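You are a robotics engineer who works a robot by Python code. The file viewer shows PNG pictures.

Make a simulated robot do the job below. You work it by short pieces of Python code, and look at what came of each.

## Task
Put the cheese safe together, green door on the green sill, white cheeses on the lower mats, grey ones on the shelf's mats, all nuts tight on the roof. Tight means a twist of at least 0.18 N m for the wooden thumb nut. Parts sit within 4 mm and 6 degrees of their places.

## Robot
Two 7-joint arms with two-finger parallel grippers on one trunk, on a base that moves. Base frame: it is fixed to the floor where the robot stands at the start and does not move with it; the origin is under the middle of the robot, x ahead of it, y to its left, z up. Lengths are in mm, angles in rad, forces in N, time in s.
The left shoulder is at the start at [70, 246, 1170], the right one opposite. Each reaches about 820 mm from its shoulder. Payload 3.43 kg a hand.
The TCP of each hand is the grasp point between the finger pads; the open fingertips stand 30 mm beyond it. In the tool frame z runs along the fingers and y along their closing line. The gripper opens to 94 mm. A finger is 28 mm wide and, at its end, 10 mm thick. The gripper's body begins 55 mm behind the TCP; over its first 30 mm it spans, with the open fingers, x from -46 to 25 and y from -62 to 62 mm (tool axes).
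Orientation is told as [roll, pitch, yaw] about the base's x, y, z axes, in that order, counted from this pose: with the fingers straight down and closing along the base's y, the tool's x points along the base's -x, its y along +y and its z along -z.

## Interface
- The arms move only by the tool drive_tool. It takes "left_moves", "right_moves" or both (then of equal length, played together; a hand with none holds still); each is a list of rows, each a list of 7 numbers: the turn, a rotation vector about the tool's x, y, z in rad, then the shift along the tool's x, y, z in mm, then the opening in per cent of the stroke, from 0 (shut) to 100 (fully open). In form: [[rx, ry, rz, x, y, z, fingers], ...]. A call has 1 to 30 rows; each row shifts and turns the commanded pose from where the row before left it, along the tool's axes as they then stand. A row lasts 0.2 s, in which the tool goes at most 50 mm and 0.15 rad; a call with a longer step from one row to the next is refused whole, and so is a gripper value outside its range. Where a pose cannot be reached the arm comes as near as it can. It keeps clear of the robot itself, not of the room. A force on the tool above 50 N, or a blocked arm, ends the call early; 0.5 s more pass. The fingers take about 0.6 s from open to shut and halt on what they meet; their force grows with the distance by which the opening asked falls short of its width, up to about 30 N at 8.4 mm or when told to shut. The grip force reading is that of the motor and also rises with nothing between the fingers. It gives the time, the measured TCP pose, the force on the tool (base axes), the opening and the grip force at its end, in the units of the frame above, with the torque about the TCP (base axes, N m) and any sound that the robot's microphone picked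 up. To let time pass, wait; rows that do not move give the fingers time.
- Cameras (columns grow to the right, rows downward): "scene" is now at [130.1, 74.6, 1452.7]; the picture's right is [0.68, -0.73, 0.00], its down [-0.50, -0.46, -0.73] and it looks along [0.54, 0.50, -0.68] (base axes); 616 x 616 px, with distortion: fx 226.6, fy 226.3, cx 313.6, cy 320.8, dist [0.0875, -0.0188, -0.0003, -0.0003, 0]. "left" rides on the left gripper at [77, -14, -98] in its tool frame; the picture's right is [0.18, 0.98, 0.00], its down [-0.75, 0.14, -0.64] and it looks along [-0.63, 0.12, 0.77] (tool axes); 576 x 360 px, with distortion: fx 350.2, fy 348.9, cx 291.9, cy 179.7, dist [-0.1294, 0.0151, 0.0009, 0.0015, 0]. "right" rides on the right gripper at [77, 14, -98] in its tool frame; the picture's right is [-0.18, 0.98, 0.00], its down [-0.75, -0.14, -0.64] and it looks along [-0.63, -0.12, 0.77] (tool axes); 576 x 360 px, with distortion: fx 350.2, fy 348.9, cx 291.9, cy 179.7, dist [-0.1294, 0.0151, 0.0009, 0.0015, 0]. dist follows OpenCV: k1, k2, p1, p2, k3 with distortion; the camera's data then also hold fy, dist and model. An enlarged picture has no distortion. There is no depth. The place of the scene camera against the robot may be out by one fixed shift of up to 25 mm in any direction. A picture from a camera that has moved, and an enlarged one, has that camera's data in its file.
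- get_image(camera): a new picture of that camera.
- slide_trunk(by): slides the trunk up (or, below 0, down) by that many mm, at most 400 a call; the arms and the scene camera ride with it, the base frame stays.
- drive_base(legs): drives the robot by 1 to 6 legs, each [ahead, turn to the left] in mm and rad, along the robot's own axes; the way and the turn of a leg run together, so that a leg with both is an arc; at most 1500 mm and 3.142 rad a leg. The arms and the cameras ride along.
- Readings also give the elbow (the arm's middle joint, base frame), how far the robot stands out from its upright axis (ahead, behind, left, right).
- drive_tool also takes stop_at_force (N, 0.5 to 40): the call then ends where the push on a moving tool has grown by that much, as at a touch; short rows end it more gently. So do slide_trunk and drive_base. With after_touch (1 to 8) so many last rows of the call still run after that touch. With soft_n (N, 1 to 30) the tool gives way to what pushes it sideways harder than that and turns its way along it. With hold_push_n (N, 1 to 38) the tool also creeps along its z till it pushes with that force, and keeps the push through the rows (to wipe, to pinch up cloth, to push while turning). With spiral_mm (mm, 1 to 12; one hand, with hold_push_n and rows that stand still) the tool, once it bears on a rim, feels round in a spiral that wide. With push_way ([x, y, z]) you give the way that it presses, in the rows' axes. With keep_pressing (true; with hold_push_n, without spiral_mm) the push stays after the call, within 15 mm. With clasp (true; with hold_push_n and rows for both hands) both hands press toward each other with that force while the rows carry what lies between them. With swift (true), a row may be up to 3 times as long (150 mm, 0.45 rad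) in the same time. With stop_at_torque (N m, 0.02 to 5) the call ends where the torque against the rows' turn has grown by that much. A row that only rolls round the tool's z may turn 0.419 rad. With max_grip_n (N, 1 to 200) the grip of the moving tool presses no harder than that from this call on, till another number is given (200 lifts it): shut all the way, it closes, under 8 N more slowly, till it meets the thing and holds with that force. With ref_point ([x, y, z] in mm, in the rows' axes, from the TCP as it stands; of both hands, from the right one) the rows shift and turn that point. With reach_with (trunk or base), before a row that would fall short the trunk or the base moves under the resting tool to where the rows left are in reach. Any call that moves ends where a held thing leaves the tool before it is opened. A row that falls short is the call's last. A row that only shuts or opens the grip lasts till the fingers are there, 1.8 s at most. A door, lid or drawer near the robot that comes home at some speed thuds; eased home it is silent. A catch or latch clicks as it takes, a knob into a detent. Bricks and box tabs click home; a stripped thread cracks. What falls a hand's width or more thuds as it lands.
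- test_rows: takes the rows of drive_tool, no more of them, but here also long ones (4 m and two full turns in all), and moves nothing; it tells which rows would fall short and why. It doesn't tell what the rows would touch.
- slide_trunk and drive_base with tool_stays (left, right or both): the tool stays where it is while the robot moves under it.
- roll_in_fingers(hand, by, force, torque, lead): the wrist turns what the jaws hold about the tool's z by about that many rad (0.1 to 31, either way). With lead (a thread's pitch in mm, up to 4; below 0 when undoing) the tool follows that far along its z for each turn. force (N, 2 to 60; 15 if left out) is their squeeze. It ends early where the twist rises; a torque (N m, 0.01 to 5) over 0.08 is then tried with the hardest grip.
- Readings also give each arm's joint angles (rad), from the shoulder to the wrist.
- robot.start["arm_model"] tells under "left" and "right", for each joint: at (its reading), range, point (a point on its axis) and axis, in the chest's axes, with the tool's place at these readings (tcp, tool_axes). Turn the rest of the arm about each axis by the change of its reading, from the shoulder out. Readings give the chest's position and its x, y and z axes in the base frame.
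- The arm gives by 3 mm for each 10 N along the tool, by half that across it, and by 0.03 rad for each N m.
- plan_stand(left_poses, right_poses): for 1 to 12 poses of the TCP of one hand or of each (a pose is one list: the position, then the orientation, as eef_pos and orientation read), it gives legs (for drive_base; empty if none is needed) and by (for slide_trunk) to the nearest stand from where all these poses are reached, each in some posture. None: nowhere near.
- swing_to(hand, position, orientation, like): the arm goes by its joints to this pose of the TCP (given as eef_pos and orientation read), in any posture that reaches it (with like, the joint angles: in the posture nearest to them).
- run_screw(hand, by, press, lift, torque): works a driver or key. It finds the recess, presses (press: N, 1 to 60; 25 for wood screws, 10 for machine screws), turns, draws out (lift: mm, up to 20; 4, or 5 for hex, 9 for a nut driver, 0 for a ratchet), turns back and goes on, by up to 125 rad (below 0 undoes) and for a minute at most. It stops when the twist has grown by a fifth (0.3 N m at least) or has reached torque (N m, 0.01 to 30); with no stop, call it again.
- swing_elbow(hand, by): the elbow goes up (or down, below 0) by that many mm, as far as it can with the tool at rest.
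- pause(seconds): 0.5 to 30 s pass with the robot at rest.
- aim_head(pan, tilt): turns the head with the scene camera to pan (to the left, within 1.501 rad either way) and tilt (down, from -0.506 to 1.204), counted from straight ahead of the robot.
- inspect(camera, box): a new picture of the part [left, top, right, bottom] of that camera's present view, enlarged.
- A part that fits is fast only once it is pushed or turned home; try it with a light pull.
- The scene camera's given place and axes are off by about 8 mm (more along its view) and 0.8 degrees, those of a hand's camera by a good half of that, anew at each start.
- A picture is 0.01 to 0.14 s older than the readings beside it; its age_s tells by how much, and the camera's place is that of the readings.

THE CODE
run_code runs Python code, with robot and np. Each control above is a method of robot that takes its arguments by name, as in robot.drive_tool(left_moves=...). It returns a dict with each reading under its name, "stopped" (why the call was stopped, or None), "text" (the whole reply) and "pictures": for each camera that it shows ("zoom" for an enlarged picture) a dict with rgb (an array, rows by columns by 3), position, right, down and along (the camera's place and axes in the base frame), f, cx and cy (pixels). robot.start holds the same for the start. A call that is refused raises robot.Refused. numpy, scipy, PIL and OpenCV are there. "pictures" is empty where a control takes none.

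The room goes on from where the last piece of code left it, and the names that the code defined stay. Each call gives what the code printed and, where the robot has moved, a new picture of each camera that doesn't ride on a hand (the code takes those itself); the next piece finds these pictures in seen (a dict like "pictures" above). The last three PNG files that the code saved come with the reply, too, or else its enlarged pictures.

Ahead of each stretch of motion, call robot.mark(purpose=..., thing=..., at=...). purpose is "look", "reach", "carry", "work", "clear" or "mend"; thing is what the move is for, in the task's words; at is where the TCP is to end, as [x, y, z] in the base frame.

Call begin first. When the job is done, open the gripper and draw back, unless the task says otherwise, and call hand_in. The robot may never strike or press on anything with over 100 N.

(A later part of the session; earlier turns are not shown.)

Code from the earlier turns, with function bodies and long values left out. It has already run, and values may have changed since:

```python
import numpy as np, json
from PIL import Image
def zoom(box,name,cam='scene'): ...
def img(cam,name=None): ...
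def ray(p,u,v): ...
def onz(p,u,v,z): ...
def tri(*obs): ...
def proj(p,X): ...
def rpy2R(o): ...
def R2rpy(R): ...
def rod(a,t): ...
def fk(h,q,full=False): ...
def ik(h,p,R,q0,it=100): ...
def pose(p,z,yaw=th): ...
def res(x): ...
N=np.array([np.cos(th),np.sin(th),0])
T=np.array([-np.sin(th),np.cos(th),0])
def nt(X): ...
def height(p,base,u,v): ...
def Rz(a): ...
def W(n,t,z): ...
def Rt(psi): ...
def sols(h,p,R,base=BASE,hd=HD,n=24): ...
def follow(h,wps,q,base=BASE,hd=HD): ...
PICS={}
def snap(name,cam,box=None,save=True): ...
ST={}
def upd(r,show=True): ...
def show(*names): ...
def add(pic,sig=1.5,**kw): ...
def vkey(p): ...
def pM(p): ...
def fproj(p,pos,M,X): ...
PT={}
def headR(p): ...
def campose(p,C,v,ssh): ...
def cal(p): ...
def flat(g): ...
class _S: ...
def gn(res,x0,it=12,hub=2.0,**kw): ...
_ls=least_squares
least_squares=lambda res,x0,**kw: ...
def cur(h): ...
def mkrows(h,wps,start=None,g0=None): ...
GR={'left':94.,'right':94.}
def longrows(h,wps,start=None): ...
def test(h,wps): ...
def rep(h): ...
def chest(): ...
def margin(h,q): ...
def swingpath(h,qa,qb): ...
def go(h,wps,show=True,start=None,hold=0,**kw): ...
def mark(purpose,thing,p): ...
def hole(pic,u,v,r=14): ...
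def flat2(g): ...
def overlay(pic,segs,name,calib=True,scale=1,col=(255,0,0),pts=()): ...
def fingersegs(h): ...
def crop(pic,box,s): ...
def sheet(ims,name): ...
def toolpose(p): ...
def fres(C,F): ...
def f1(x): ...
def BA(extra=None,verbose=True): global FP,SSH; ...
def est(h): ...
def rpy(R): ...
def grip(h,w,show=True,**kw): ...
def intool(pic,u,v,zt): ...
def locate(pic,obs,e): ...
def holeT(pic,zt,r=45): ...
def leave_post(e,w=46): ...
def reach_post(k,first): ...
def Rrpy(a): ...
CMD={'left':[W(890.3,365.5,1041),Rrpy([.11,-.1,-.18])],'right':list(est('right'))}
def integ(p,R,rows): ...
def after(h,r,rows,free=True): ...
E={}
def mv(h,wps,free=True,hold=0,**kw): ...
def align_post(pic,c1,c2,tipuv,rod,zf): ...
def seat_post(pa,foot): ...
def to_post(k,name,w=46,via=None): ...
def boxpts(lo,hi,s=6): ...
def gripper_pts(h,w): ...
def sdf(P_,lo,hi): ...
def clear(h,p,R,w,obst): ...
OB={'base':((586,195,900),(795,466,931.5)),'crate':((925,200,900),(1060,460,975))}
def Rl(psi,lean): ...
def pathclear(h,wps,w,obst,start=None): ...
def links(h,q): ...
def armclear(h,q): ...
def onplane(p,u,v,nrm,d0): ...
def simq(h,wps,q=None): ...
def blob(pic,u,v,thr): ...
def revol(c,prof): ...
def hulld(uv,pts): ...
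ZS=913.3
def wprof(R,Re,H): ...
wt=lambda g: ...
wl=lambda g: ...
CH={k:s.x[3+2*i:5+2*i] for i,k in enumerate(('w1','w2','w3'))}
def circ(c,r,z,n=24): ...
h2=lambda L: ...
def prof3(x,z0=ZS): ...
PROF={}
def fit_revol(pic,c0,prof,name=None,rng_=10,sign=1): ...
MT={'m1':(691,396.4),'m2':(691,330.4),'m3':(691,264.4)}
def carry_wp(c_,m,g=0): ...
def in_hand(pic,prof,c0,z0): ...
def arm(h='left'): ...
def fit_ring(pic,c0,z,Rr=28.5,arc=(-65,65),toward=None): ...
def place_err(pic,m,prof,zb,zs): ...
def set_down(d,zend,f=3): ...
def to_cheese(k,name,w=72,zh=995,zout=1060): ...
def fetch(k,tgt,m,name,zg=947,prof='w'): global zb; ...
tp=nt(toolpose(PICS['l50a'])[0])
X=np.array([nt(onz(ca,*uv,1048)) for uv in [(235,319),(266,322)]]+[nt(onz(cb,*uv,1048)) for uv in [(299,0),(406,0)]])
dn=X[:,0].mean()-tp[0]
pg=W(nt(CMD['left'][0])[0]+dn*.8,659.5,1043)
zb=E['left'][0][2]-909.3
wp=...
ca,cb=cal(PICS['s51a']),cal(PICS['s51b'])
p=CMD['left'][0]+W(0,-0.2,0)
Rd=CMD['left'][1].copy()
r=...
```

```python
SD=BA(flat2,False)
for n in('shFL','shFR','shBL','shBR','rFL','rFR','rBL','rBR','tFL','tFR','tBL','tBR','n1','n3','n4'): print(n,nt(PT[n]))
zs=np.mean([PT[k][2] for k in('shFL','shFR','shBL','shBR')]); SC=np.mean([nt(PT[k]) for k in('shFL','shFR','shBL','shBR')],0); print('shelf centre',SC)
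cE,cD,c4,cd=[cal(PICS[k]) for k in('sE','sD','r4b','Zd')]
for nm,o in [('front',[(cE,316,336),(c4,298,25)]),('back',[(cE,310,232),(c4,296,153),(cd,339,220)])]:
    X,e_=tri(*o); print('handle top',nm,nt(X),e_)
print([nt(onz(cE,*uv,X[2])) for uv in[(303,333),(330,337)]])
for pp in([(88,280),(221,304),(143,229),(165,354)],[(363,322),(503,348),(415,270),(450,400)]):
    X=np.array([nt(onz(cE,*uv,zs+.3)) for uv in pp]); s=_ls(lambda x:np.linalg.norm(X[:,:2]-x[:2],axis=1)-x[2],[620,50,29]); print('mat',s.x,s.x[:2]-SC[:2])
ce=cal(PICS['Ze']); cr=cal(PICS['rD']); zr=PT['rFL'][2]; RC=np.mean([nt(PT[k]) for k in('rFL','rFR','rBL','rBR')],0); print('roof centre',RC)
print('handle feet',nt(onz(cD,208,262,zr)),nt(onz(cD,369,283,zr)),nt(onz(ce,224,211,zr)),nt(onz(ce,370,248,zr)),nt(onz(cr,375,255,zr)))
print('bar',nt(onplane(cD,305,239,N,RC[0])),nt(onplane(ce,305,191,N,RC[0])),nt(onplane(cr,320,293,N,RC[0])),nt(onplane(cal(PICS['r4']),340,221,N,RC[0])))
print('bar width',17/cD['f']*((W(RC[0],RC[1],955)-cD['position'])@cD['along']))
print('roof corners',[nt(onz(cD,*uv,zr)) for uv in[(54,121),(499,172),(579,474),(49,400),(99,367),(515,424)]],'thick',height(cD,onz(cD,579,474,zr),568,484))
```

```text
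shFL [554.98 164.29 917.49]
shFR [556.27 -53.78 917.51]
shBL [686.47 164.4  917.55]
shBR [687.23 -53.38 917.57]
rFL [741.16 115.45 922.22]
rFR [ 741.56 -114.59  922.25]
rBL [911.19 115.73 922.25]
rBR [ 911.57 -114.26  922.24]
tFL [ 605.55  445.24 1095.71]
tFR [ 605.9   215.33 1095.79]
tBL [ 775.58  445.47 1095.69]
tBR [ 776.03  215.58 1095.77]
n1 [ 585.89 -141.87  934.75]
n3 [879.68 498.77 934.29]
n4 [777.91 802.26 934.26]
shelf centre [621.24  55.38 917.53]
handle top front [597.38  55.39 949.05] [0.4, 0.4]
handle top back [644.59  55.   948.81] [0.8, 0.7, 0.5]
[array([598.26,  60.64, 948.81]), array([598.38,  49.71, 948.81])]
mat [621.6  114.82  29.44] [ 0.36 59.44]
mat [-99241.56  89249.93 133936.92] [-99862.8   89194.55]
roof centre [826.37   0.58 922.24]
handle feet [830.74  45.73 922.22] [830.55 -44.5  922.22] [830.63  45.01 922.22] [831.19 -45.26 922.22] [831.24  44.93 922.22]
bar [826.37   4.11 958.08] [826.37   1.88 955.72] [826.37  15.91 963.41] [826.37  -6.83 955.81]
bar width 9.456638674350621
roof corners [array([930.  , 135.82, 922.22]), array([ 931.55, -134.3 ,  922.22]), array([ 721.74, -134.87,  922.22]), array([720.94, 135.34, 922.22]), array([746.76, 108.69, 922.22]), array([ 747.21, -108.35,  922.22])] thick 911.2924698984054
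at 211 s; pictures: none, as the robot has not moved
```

```python
del OB['pan_k']; OB['pan_B']=((772,223,931),(780,438,1072)); OB['ledgeL']=((620,429,989),(762,462,998)); OB['ledgeR']=((620,199,989),(762,232,998))
def mv2(wl,wr,**kw):
    rl=mkrows('left',wl,CMD['left']); rr=mkrows('right',wr,CMD['right']); n=max(len(rl),len(rr))
    rl+= [[0,0,0,0,0,0,rl[-1][6]]]*(n-len(rl)); rr+= [[0,0,0,0,0,0,rr[-1][6]]]*(n-len(rr)); assert n<=30,n
    r=robot.drive_tool(left_moves=rl,right_moves=rr,**kw); upd(r,False)
    for h,rows in(('left',rl),('right',rr)):
        GR[h]=rows[-1][6]*.94; after(h,r,rows); e=E[h]
        print(h,'t',ST['t'],'est',nt(e[0]),rpy(e[1]),'cmd',nt(CMD[h][0]),rpy(CMD[h][1]),'w',ST[h+'_grip_width'],'F',nt(np.array(ST[h+'_ft_force'])),'q',np.array(ST[h+'_joint angles']),r['stopped'])
    return r
p=nt(CMD['left'][0]); g1=CH['g1']
wl=[(W(*p),Rt(-90),30,10,1),(W(p[0],p[1],1142),Rt(-90),34,26),(W(645,520,1145),Rt(-90),70,35),(W(g1[0],g1[1]+3,1090),Rt(-90),76,20),(W(g1[0],g1[1],1005),Rt(-90),76,17)]
wr=[(W(612,15,1075),Rt(-90),42,40),(W(621,55.2,1005),Rt(-180),34,40),(W(621,55.2,992),Rt(-180),34,40)]
pathclear('left',wl[1:],76,OB); pathclear('right',wr,50,OB)
simq('left',wl[1:]); simq('right',wr+[(W(621,55.2,951),Rt(-180)),(W(621,55.2,1150),Rt(-180)),(W(691,330,1150),Rt(-180)),(W(691,330,1038),Rt(-180))])
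for h,w_ in(('left',wl[1:]),('right',wr+[(W(621,55.2,951),Rt(-180)),(W(621,55.2,1150),Rt(-180))])): test(h,[(w[0],w[1]) for w in w_])
```

```text
[(33.9, 'pan_B', np.float64(0.12)), (23.0, 'rodBL', np.float64(0.5)), (56.2, 'postFL', np.float64(0.5)), (25.1, 'postFL', np.float64(1.0))]
[(117.4, 'rodFR', np.float64(1.0)), (85.1, 'postFR', np.float64(1.0)), (85.1, 'postFR', np.float64(0.12))]
0.0 [ 2.24  0.56  0.9   1.57 -0.53 -1.6  -0.18] elbow [ 554.  575. 1393.] ('rodBL', 260)
0.0 [ 2.81  1.45  0.57  2.2  -0.63 -2.08 -0.  ] elbow [ 407.  752. 1289.] ('rodFL', 253)
0.0 [ 2.76  1.72  0.53  2.33 -0.79 -2.21  0.06] elbow [ 381.  760. 1214.] ('rodFL', 203)
0.0 [ 2.75  1.79  0.27  2.32 -1.16 -1.98 -0.09] elbow [ 372.  757. 1186.] ('rodFL', 129)
0.0 [ 1.58  0.91  1.61  2.07  0.96  1.96 -1.21] elbow [ 406. -250. 1252.] ('rodFR', 260)
0.0 [1.25 0.76 1.76 2.01 0.68 2.   0.39] elbow [ 431. -221. 1181.] ('rodFR', 186)
0.0 [1.22 0.76 1.75 2.   0.67 1.97 0.4 ] elbow [ 429. -220. 1175.] ('rodFR', 180)
0.0 [1.15 0.75 1.72 1.96 0.63 1.89 0.43] elbow [ 425. -217. 1157.] ('postFR', 163)
0.0 [1.56 0.74 1.84 1.98 0.84 2.29 0.25] elbow [ 445. -218. 1255.] ('rodFR', 291)
0.0 [ 1.65 -0.25  1.78  1.05  0.76  2.21  0.36] elbow [ 527.   44. 1275.] ('rodFR', 213)
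0.0 [ 1.41 -0.22  1.71  1.1   0.67  2.03  0.47] elbow [ 527.   38. 1208.] ('rodFR', 124)
every row is in reach
every row is in reach
at 211 s; pictures: scene
```

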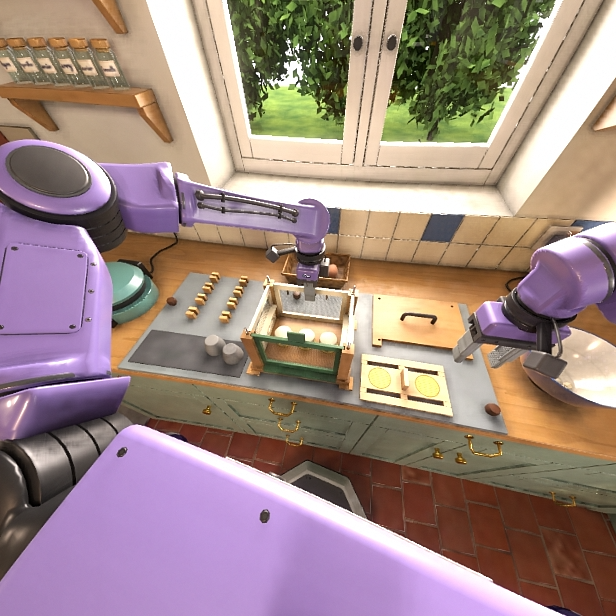

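```python
mark('reach','shelf (right hand) and grey cheese (left hand)',W(621,55.2,951))
mv2(wl,wr); arm('left'); arm('right')
snap('r53','right'); snap('l53','left',save=False); print(fit_revol('l53',CH['g1'],prof3(PROF['g']),'o1',sign=0),CH['g1'],nt(toolpose(PICS['l53'])[0]))
snap('r53z','right',[210,10,370,170])
```

```text
left t 216.1 est [ 619.44  530.89 1003.89] [  0.15   0.01 -90.33] cmd [ 619.36  529.69 1004.78] [  0.03   0.   -90.07] w 76.1 F [-0.03 -0.41 -0.4 ] q [ 2.5   1.7   0.49  2.32 -1.18 -1.85 -0.15] None
right t 216.1 est [621.5   56.95 992.43] [ -0.13  -0.04 179.9 ] cmd [621.25  56.08 992.21] [ -0.06  -0.02 179.95] w 34.0 F [ 0.03  0.41 -0.5 ] q [1.22 0.76 1.75 2.   0.67 1.97 0.41] None
elbow [ 374.68  760.41 1217.  ] ('rodFL', 130)
elbow [ 431.   -223.15 1175.2 ] ('rodFR', 179)
(array([617.84, 529.03]), np.float64(0.5661533336716786), 67) [619.34 529.39] [ 619.74  531.17 1002.58]
at 216 s; pictures: scene, r53.png, o1.png, r53z.png
```

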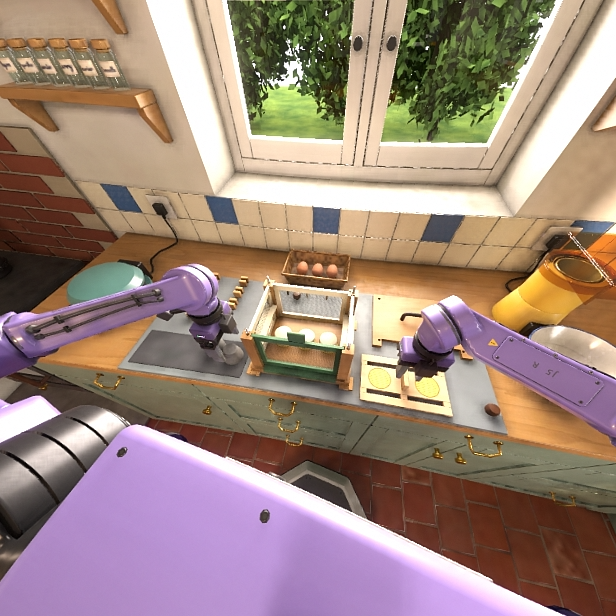

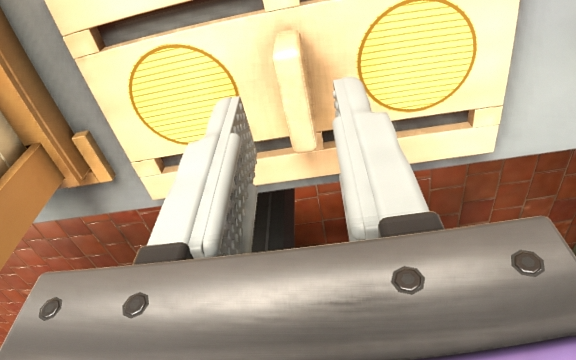

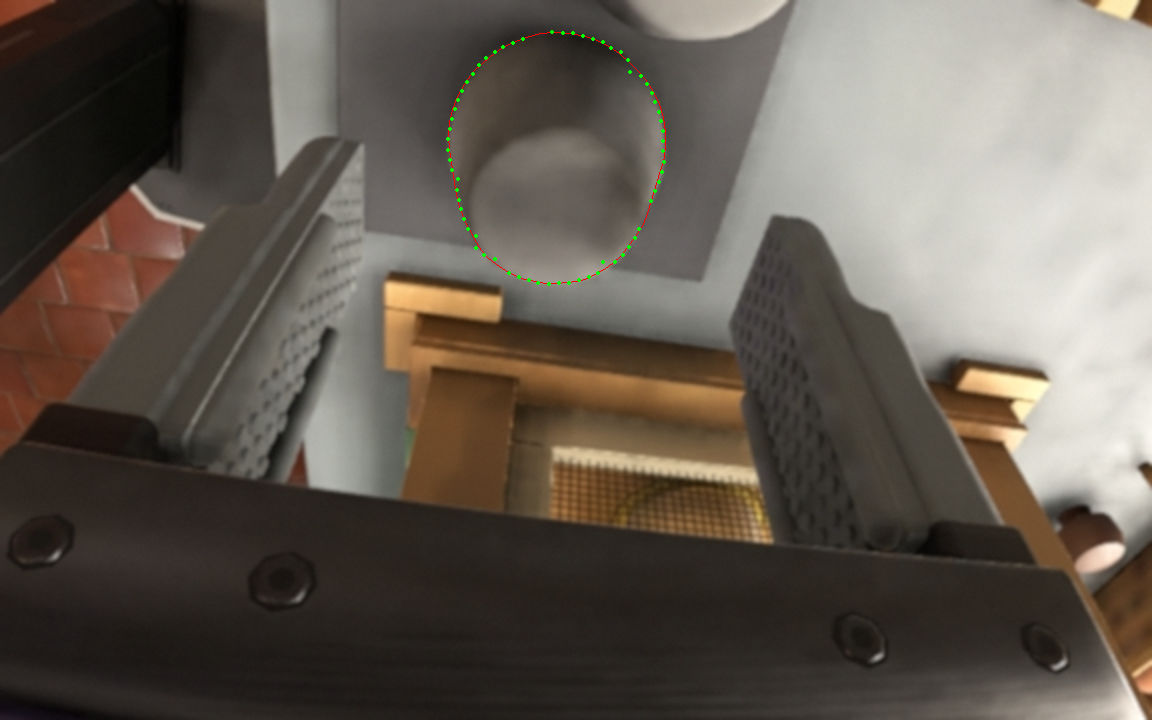

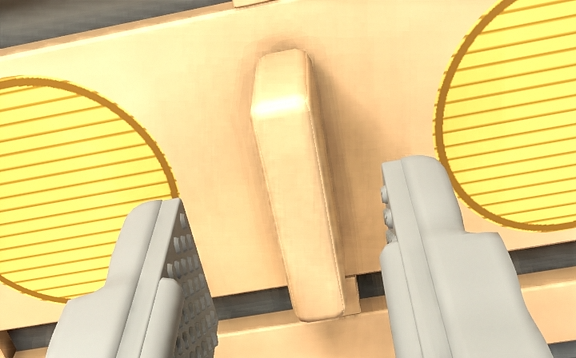

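```python
c=cal(PICS['r53']); tp=nt(toolpose(PICS['r53'])[0]); print('tool',tp)
print('corners',nt(onz(c,151,198,917.5)),nt(onz(c,494,152,917.5)))
ms=[fit_ring('r53',(621.3,55.4+s*59.7),917.8,arc=(-80,80)) for s in(1,-1)]; print(ms)
cz=cal(PICS['r53z']); print('handle',nt(onz(cz,279,106,949)),nt(onz(cz,321,320,949)))
sc=(ms[0][0]+ms[1][0])/2; d=sc-tp[:2]; print(d)
pc=nt(CMD['right'][0]); pg=W(pc[0]+d[0]*.8,pc[1]+d[1]*.7,950.3)
mv('right',[(pg,Rt(-180),28,14)])
grip('right',0); E['right']=est('right'); zsh=E['right'][0][2]-917.5; print(nt(E['right'][0]),rpy(E['right'][1]),zsh)
snap('r54','right')
```

```text
tool [621.26  56.73 993.15]
corners [553.45 166.04 917.5 ] [552.02 -55.17 917.5 ]
[(array([618.82, 115.92]), np.float64(0.12093896193983866), 27), (array([618.92,  -4.81]), np.float64(0.0503151328782625), 14)]
handle [642.62  55.5  949.  ] [594.13  55.57 949.  ]
[-2.39 -1.17]
right t 217.2 est [620.39  56.02 950.88] [ -0.07  -0.15 179.87] cmd [619.69  55.51 950.49] [ -0.02  -0.05 179.96] w 27.5 gf 0.0 F [-0.16  0.47 -0.8 ] Tq [-0.02 -0.03 -0.02] q [1.15 0.75 1.71 1.97 0.63 1.88 0.43]
right t 217.7 ntz [620.5   56.64 950.5 ] rpy deg [ -0.11  -0.11 179.85] w 15.8 gf 29.9 F [0.28 0.22 0.7 ] Tq [-0.01  0.03  0.01] q [1.15 0.75 1.71 1.97 0.63 1.88 0.43] stop: None
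[620.47  56.17 950.9 ] [ -0.07  -0.13 179.87] 33.403859630871466
at 218 s; pictures: scene, r54.png
```

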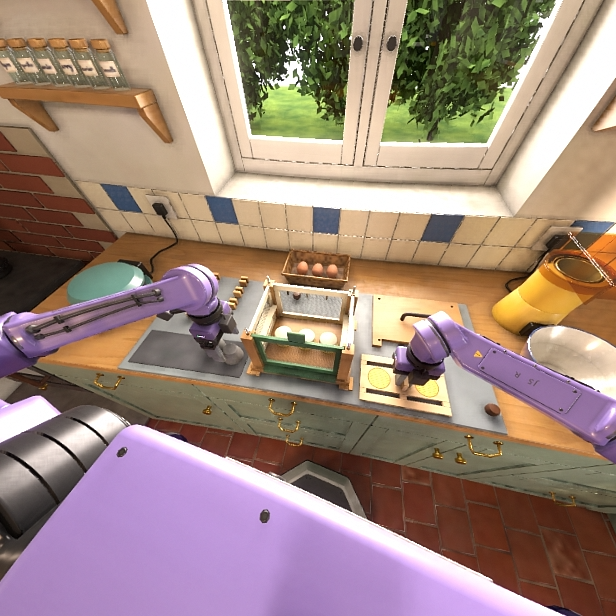

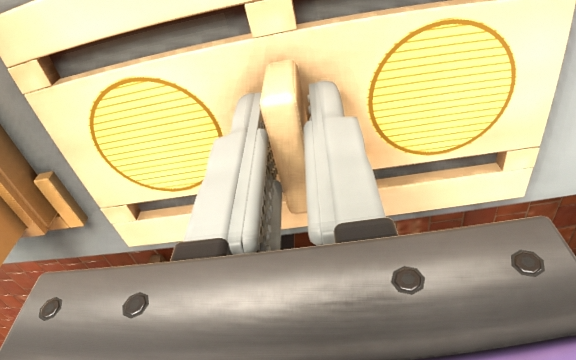

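```python
p=CMD['right'][0].copy()
wp=[(p+[0,0,30],Rt(-180),0,15),(W(640,58,1120),Rt(-180),0,36),(W(668,85,1160),Rt(-180),0,30),(W(691,315,1160),Rt(-180),0,40),(W(691,330.4,1148),Rt(-180),0,20),(W(691,330.4,1122),Rt(-180),0,13)]
r=test('right',[(w[0],w[1]) for w in wp]+[(W(691,330.4,1034),Rt(-180))]); assert 'every row' in r['text']
mark('carry','shelf',W(691,330.4,1039)); mv('right',wp); arm('right')
snap('r55','right'); snap('s55','scene',[235,255,375,395])
```

```text
every row is in reach
right t 221.6 est [ 690.79  331.02 1121.69] [  0.08   0.07 179.96] cmd [ 690.95  330.56 1121.92] [  0.02   0.02 179.99] w 15.8 gf 30.1 F [-0.88 -0.76 -0.7 ] Tq [-0.03 -0.01  0.04] q [ 1.6  -0.23  1.75  1.09  0.76  2.15  0.41]
elbow [ 527.51   37.19 1261.5 ] ('rodFR', 193)
at 222 s; pictures: scene, r55.png, s55.png
```

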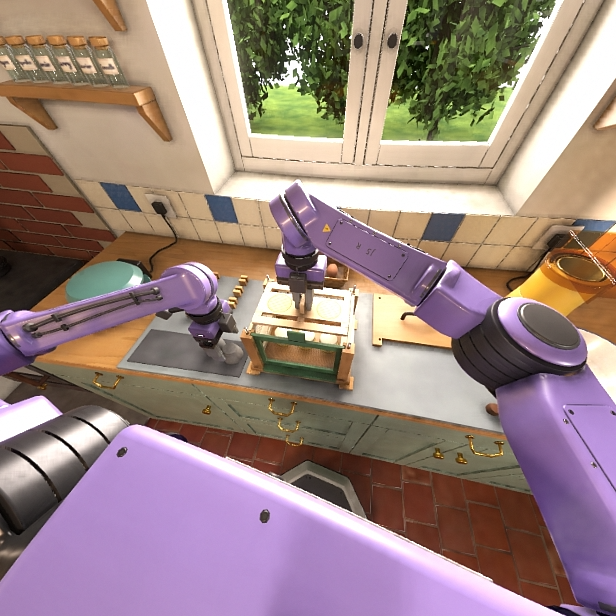

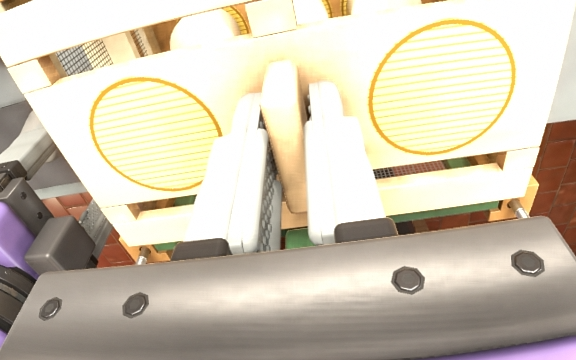

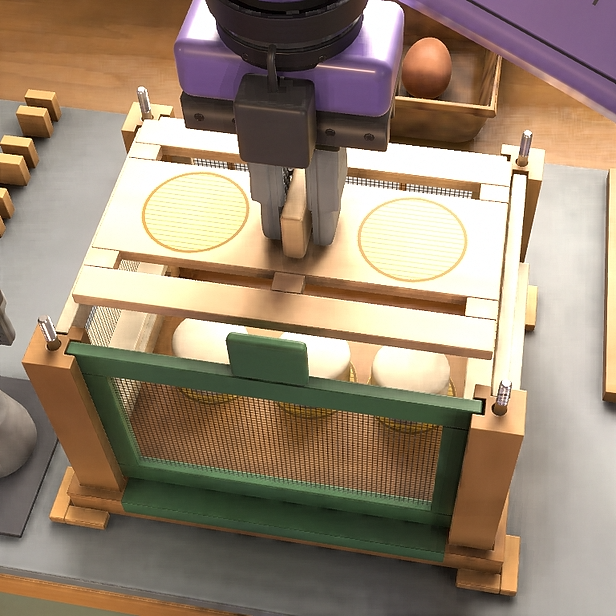

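```python
snap('s55a','scene',[238,310,268,340],save=False); snap('s55b','scene',[332,322,362,352],save=False); snap('s55c','scene',[256,270,286,300],save=False); snap('s55d','scene',[336,277,366,307],save=False)
sheet([Image.fromarray(PICS[k]['rgb']) for k in('s55a','s55b')],'s55ab'); sheet([Image.fromarray(PICS[k]['rgb']) for k in('s55c','s55d')],'s55cd')
```

```text
at 222 s; pictures: s55ab.png, s55cd.png
```

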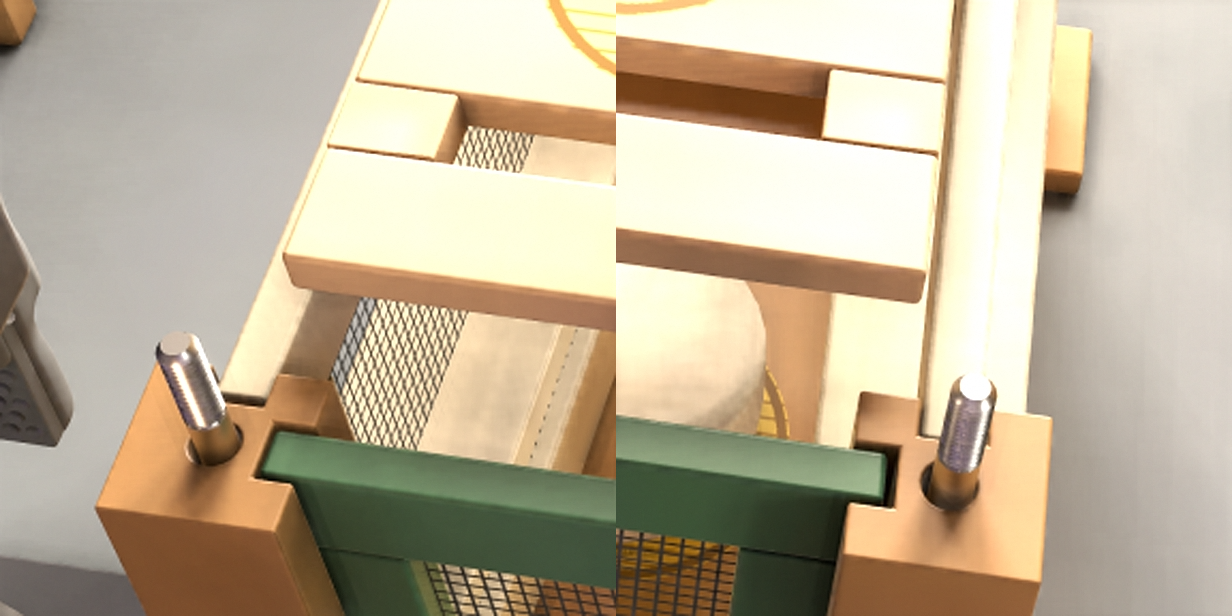

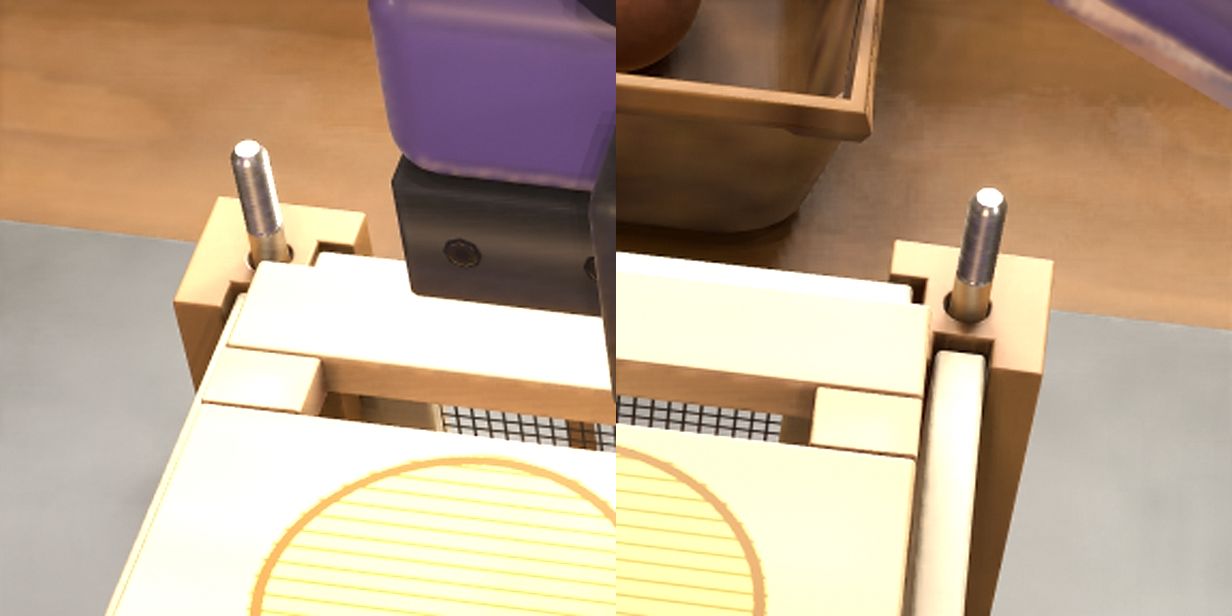

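```python
a,b,c,d=[cal(PICS[k]) for k in('s55a','s55b','s55c','s55d')]
tips=np.array([nt(onz(a,175,345,1095.7)),nt(onz(b,975-616,386,1095.7)),nt(onz(c,247,148,1095.7)),nt(onz(d,989-616,197,1095.7))]); print(tips,tips.mean(0))
for z in(1088.3,1089.3,1090.3):
    X=np.array([nt(onz(a,283,255,z)),nt(onz(b,926-616,270,z)),nt(onz(c,258,262,z)),nt(onz(d,931-616,306,z))]); print(z,X[:,:2].ravel(),X.mean(0),X[0,1]-X[1,1],X[2,1]-X[3,1])
print('panel inner',nt(onz(a,265,398,1070.6)),nt(onz(b,932-616,380,1070.6)),nt(onz(d,936-616,352,1070.6)))
```

```text
[[ 605.45  445.11 1095.7 ]
 [ 606.47  214.9  1095.7 ]
 [ 776.    445.67 1095.7 ]
 [ 776.57  215.39 1095.7 ]] [ 691.12  330.27 1095.7 ]
1088.3 [627.28 439.23 628.16 222.12 758.2  439.78 759.09 222.14] [ 693.18  330.82 1088.3 ] 217.10854975389395 217.63868754846717
1089.3 [626.6  438.77 627.49 222.18 757.21 439.32 758.1  222.2 ] [ 692.35  330.62 1089.3 ] 216.5857957897757 217.11465711857198
1090.3 [625.93 438.3  626.81 222.24 756.22 438.85 757.1  222.26] [ 691.51  330.41 1090.3 ] 216.0630418256575 216.5906266886768
panel inner [ 614.75  441.68 1070.6 ] [ 622.44  218.85 1070.6 ] [ 766.69  219.65 1070.6 ]
at 222 s; pictures: none, as the robot has not moved
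```

```python
p=CMD['right'][0]+W(-1.6,-0.4,0); Rd=CMD['right'][1].copy()
r=mv('right',[(p+[0,0,-4],Rd,0,2),([p[0],p[1],1045],Rd,0,10),([p[0],p[1],1031],Rd,0,3)],free=False,stop_at_force=5); arm('right')
print('shelf top',E['right'][0][2]-zsh)
snap('r56','right'); snap('s56','scene',[235,255,375,395])
```

```text
right t 226.2 est [ 689.63  329.54 1042.95] [ -0.03   0.07 179.93] cmd [ 689.35  330.16 1042.9 ] [  0.02   0.02 179.99] w 15.8 gf 30.3 F [ 0.35  0.41 -0.3 ] Tq [-0.02  0.02  0.02] q [ 1.41 -0.21  1.72  1.13  0.66  2.05  0.47]
   ["stopped in row 14 (right hand): the force on the tool changed by as much as was asked; the commanded pose now lies on the row's line, as far along as the tool got"]
elbow [ 528.9    36.31 1209.9 ] ('rodFR', 128)
shelf top 1009.5454706500443
at 226 s; pictures: scene, r56.png, s56.png
```

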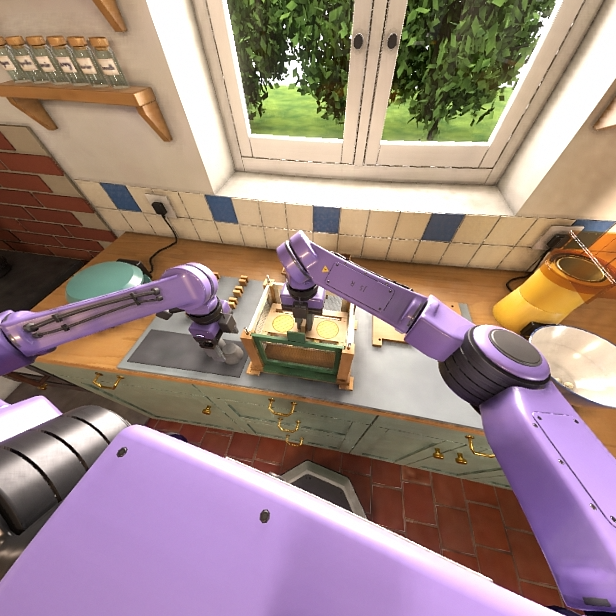

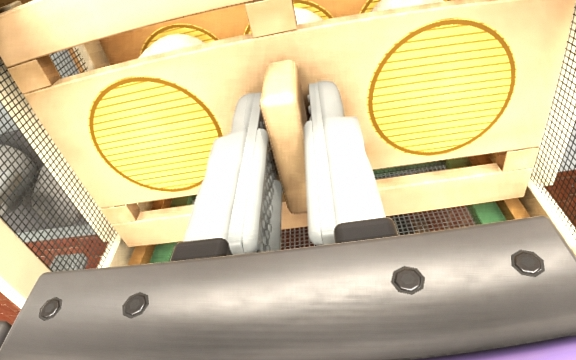

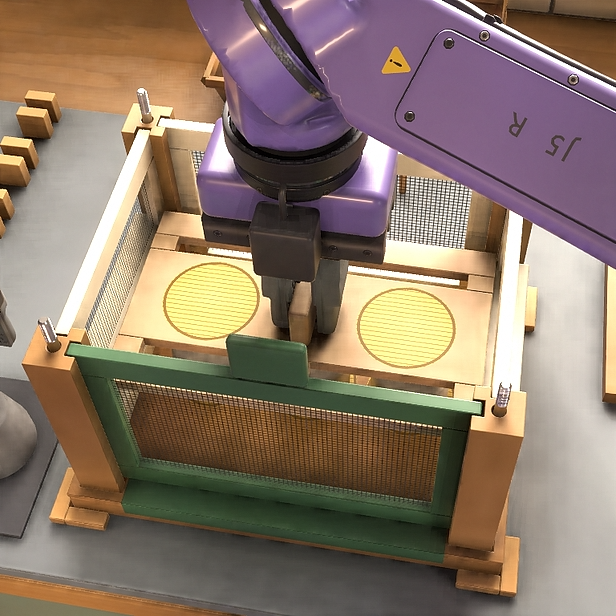

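```python
c=cal(PICS['s52']); print('ledge',nt(onplane(c,149,237,T,429.3)),nt(onplane(c,470,281,N,761)),nt(onplane(c,149,237,N,761)))
c=cal(PICS['s44b']); print('ledge in hand',nt(onplane(c,299,28,T,428.4)), 'panel bottom 1080.3')
snap('s56z','scene',[265,300,350,350],save=False)
for z in(1008.5,1009.5):
    ms=[fit_ring('s56z',(691,330.3+s*60),z+.3,arc=(-175,175)) for s in(1,-1)]; print(z,ms)
snap('r56a','right',[470,120,576,230]); snap('r56b','right',[70,180,176,290])
```

```text
ledge [ 759.06  429.3  1000.47] [761.   230.18 995.65] [761.   430.17 998.09]
ledge in hand [ 760.14  428.4  1150.34] panel bottom 1080.3
1008.5 [(array([691.92, 390.9 ]), np.float64(0.2116624485577745), 27), (array([691.82, 270.35]), np.float64(0.23288746710273855), 27)]
1009.5 [(array([691.26, 390.63]), np.float64(0.18220230521054503), 27), (array([691.18, 270.31]), np.float64(0.17503179890044152), 27)]
at 226 s; pictures: r56a.png, r56b.png
```

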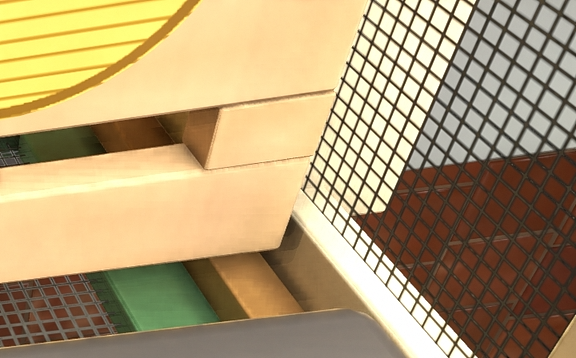

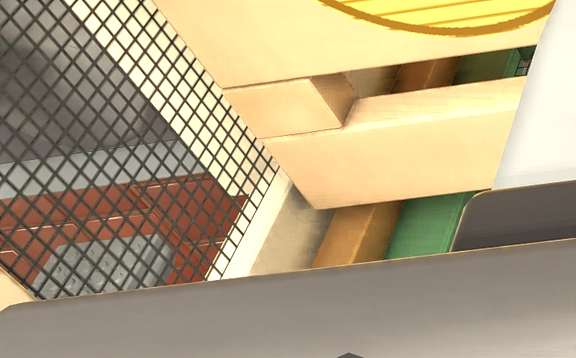

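```python
OB['shelf']=((625,221,1001),(757,440,1009.6)); OB['shandle']=((667,324,1009),(715,337,1041.5))
print('bar',nt(onplane(cal(PICS['sD']),305,239,N,831)),nt(onplane(cal(PICS['Ze']),305,191,N,831)),nt(onplane(cal(PICS['r4']),340,221,N,831)))
p=nt(CMD['right'][0])
wr=[(W(*p),Rt(-180),32,10,1),(W(p[0],p[1],1148),Rt(-180),34,27),(W(780,110,1150),Rt(-125),34,40),(W(831,0.4,1040),Rt(-90),34,35),(W(831,0.4,1000),Rt(-90),34,20)]
pathclear('right',wr[1:],34,OB); simq('right',wr[1:]+[(W(831,0.4,956),Rt(-90))])
r=test('right',[(w[0],w[1]) for w in wr[1:]]+[(W(831,0.4,956),Rt(-90))]); assert 'every row' in r['text']
wl=[(W(618.0,528.3,946.5),Rt(-90),72,8)]; pathclear('left',wl,76,OB)
mark('reach','roof (right hand) and grey cheese (left hand)',W(618,528.3,946.5))
mv2(wl,wr); arm('left'); arm('right')
snap('l57','left',save=False); print(fit_revol('l57',CH['g1'],prof3(PROF['g']),'o1',sign=0),nt(toolpose(PICS['l57'])[0]))
snap('r57','right')
```

```text
bar [831.     1.78 952.78] [831.     1.76 952.43] [831.    -6.83 951.53]
[(10.1, 'shandle', np.float64(0.12)), (28.9, 'rodBR', np.float64(0.5)), (87.4, 'postBR', np.float64(0.12)), (101.7, 'postBR', np.float64(1.0))]
0.0 [ 1.63 -0.24  1.79  1.07  0.74  2.22  0.36] elbow [ 529.   43. 1271.] ('rodFR', 211)
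0.0 [ 1.72  0.24  1.62  1.15  0.95  2.11 -0.93] elbow [ 518.  -95. 1292.] ('rodBR', 265)
0.0 [ 1.56  0.31  1.52  0.9   1.01  1.85 -1.72] elbow [ 515. -114. 1244.] ('rodBR', 257)
0.0 [ 1.49  0.3   1.53  0.88  1.01  1.77 -1.69] elbow [ 516. -110. 1224.] ('postBR', 238)
0.0 [ 1.41  0.27  1.53  0.82  1.    1.69 -1.68] elbow [ 516. -102. 1202.] ('postBR', 219)
every row is in reach
[(20.6, 'ledgeL', np.float64(1.0))]
left t 230.5 est [619.09 528.8  946.35] [ -0.07   0.12 -90.31] cmd [618.22 528.4  946.47] [ -0.01   0.02 -90.06] w 72.3 F [-0.73 -0.29  0.4 ] q [ 2.38  1.59  0.4   2.27 -1.36 -1.55 -0.23] None
right t 230.5 est [ 831.66    1.88 1001.43] [ -0.09  -0.01 -89.7 ] cmd [ 831.13    0.7  1000.29] [ -0.02  -0.   -89.94] w 33.7 F [-0.25 -0.13  0.  ] q [ 1.5   0.3   1.5   0.89  1.03  1.76 -1.69] None
elbow [ 392.77  760.93 1233.2 ] ('rodFL', 91)
elbow [ 514.41 -112.11 1229.3 ] ('postBR', 238)
(array([617.59, 528.55]), np.float64(0.5151586519167779), 69) [618.97 528.4  945.39]
at 231 s; pictures: scene, o1.png, r57.png
```

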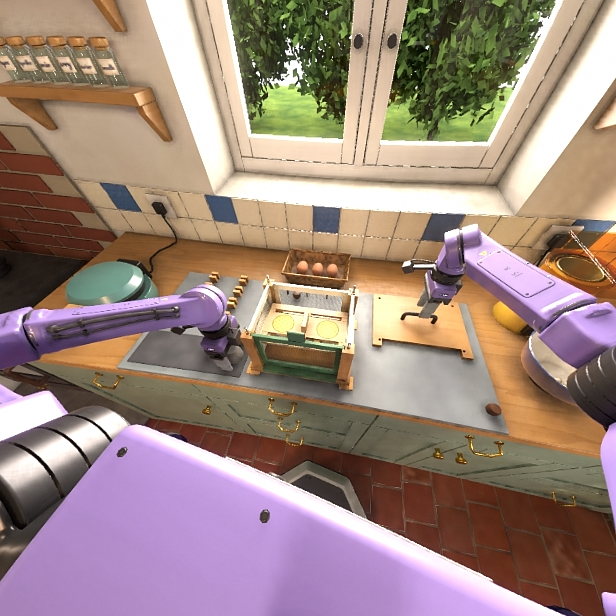

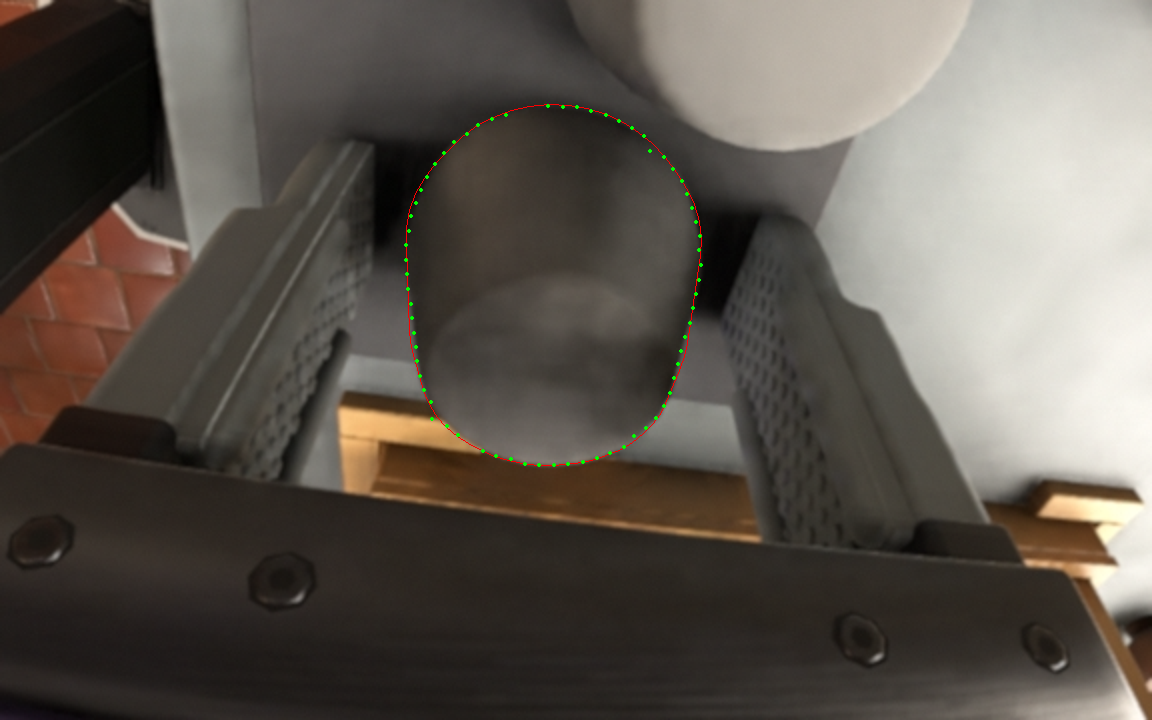

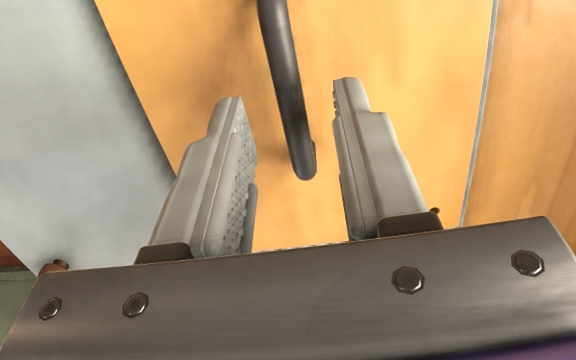

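```python
MT['s1']=(691.2,390.6); MT['s2']=(691.2,270.3)
def carry_grey(m):
    global zb
    grip('left',0,max_grip_n=12); E['left']=est('left'); zb=E['left'][0][2]-ZS; assert 46<ST['left_grip_width']<60
    p=nt(CMD['left'][0])
    wp=[(W(p[0],p[1],990),Rt(-90),0,18),(W(672,p[1]-5,1110),Rt(-90),0,35),(W(690,500,1130),Rt(-90),0,30),(W(m[0],m[1]+10,1128),Rt(-90),0,40),(W(m[0],m[1],1105),Rt(-90),0,20),(W(m[0],m[1],1058),Rt(-90),0,17)]
    pathclear('left',wp+[(W(m[0],m[1],1043),Rt(-90))],56,OB); r=test('left',[(w[0],w[1]) for w in wp]); assert 'every row' in r['text']
    mark('carry','grey cheese',W(m[0],m[1],1043)); mv('left',wp); arm()
carry_grey(MT['s2'])
snap('l58','left',save=False); d=place_err('l58',MT['s2'],PROF['g'],zb,1009.8); print(d,zb)
```

```text
left t 232.3 ntz [618.91 529.3  946.9 ] rpy deg [ -0.17   0.17 -90.31] w 53.7 gf 11.0 F [0.63 0.95 0.2 ] Tq [0.01 0.02 0.06] q [ 2.38  1.58  0.4   2.27 -1.36 -1.55 -0.24] stop: None
[(22.2, 'postFL', np.float64(0.12)), (23.1, 'postFL', np.float64(0.25)), (45.6, 'pan_L', np.float64(1.0)), (27.5, 'pan_L', np.float64(0.25)), (36.4, 'pan_R', np.float64(1.0)), (18.4, 'shelf', np.float64(1.0)), (3.4, 'shelf', np.float64(1.0))]
every row is in reach
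left t 236.9 est [ 689.68  269.36 1055.25] [ -0.17   0.15 -90.38] cmd [ 690.9   270.11 1057.45] [ -0.03   0.03 -90.08] w 53.7 gf 10.7 F [-0.09 -0.28 -0.8 ] Tq [ 0.01 -0.    0.03] q [ 2.15  0.49  0.91  1.86 -0.76 -1.33  0.06]
elbow [ 571.56  553.27 1378.  ] ('pan_dtab', 170)
in hand [-0.3  -0.12] 0.67 mat seen [689.41 268.79] 0.03 27 tool [ 689.78  269.32 1055.29]
[-0.06 -0.4 ] 32.631683384193366
at 237 s; pictures: scene, o1.png
```

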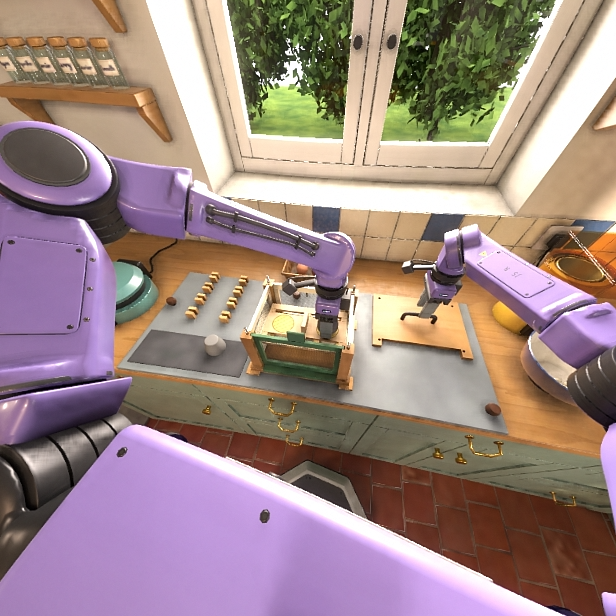

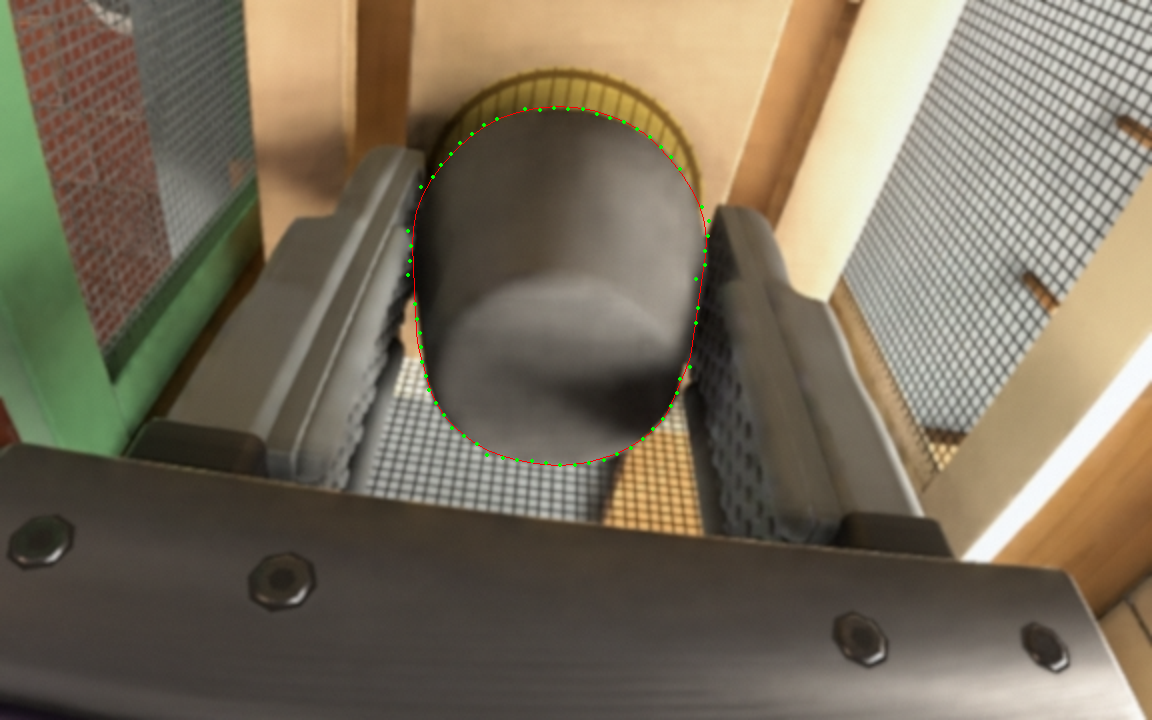

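```python
ok=set_down([0,-.2],1009.3+zb); print(ok)
if ok:
    p=nt(CMD['left'][0]); g2=CH['g2']
    wp=[(W(*p),Rt(-90),68,10,2),(W(p[0],p[1],1100),Rt(-90),68,20),(W(691,300,1122),Rt(-90),68,30),(W(688,500,1122),Rt(-90),74,48),(W(g2[0]+2,g2[1]-5,1060),Rt(-90),74,40),(W(g2[0]-1,g2[1]-1,1005),Rt(-90),74,20)]
    pathclear('left',wp[1:],74,OB)
    mark('reach','grey cheese',W(g2[0],g2[1],946.5)); mv('left',wp); arm()
    snap('l59','left',save=False); f=fit_revol('l59',CH['g2'],prof3(PROF['g']),'o1',sign=0); print(f,CH['g2'],nt(toolpose(PICS['l59'])[0]))
    snap('s59','scene',[265,290,355,360])
```

```text
left t 238.7 est [ 690.02  271.19 1041.91] [ -0.19   0.13 -90.33] cmd [ 690.9   269.91 1041.93] [ -0.03   0.03 -90.08] w 53.7 gf 10.9 F [-0.95 -0.32  0.6 ] Tq [ 0.01  0.02 -0.01] q [ 2.13  0.48  0.9   1.86 -0.79 -1.3   0.05]
   ["stopped in row 7 (left hand): the force on the tool changed by as much as was asked; the commanded pose now lies on the row's line, as far along as the tool got"]
True
[(9.6, 'shelf', np.float64(0.12)), (26.5, 'pan_dtab', np.float64(0.75)), (20.0, 'pan_L', np.float64(0.75)), (43.3, 'postFL', np.float64(0.12)), (83.7, 'postFL', np.float64(0.62))]
left t 243.2 est [ 635.32  588.22 1003.33] [  0.11  -0.14 -89.96] cmd [ 636.13  588.85 1004.67] [  0.02  -0.03 -89.99] w 74.8 gf 0.1 F [-0.51  0.38 -0.3 ] Tq [0.01 0.01 0.01] q [ 2.59  1.92  0.52  2.21 -1.13 -2.1  -0.25]
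elbow [ 345.15  754.   1159.6 ] ('rodFL', 174)
(array([634.58, 587.85]), np.float64(0.7026089022649948), 66) [637.33 590.01] [ 634.62  587.8  1002.76]
at 243 s; pictures: scene, o1.png, s59.png
```

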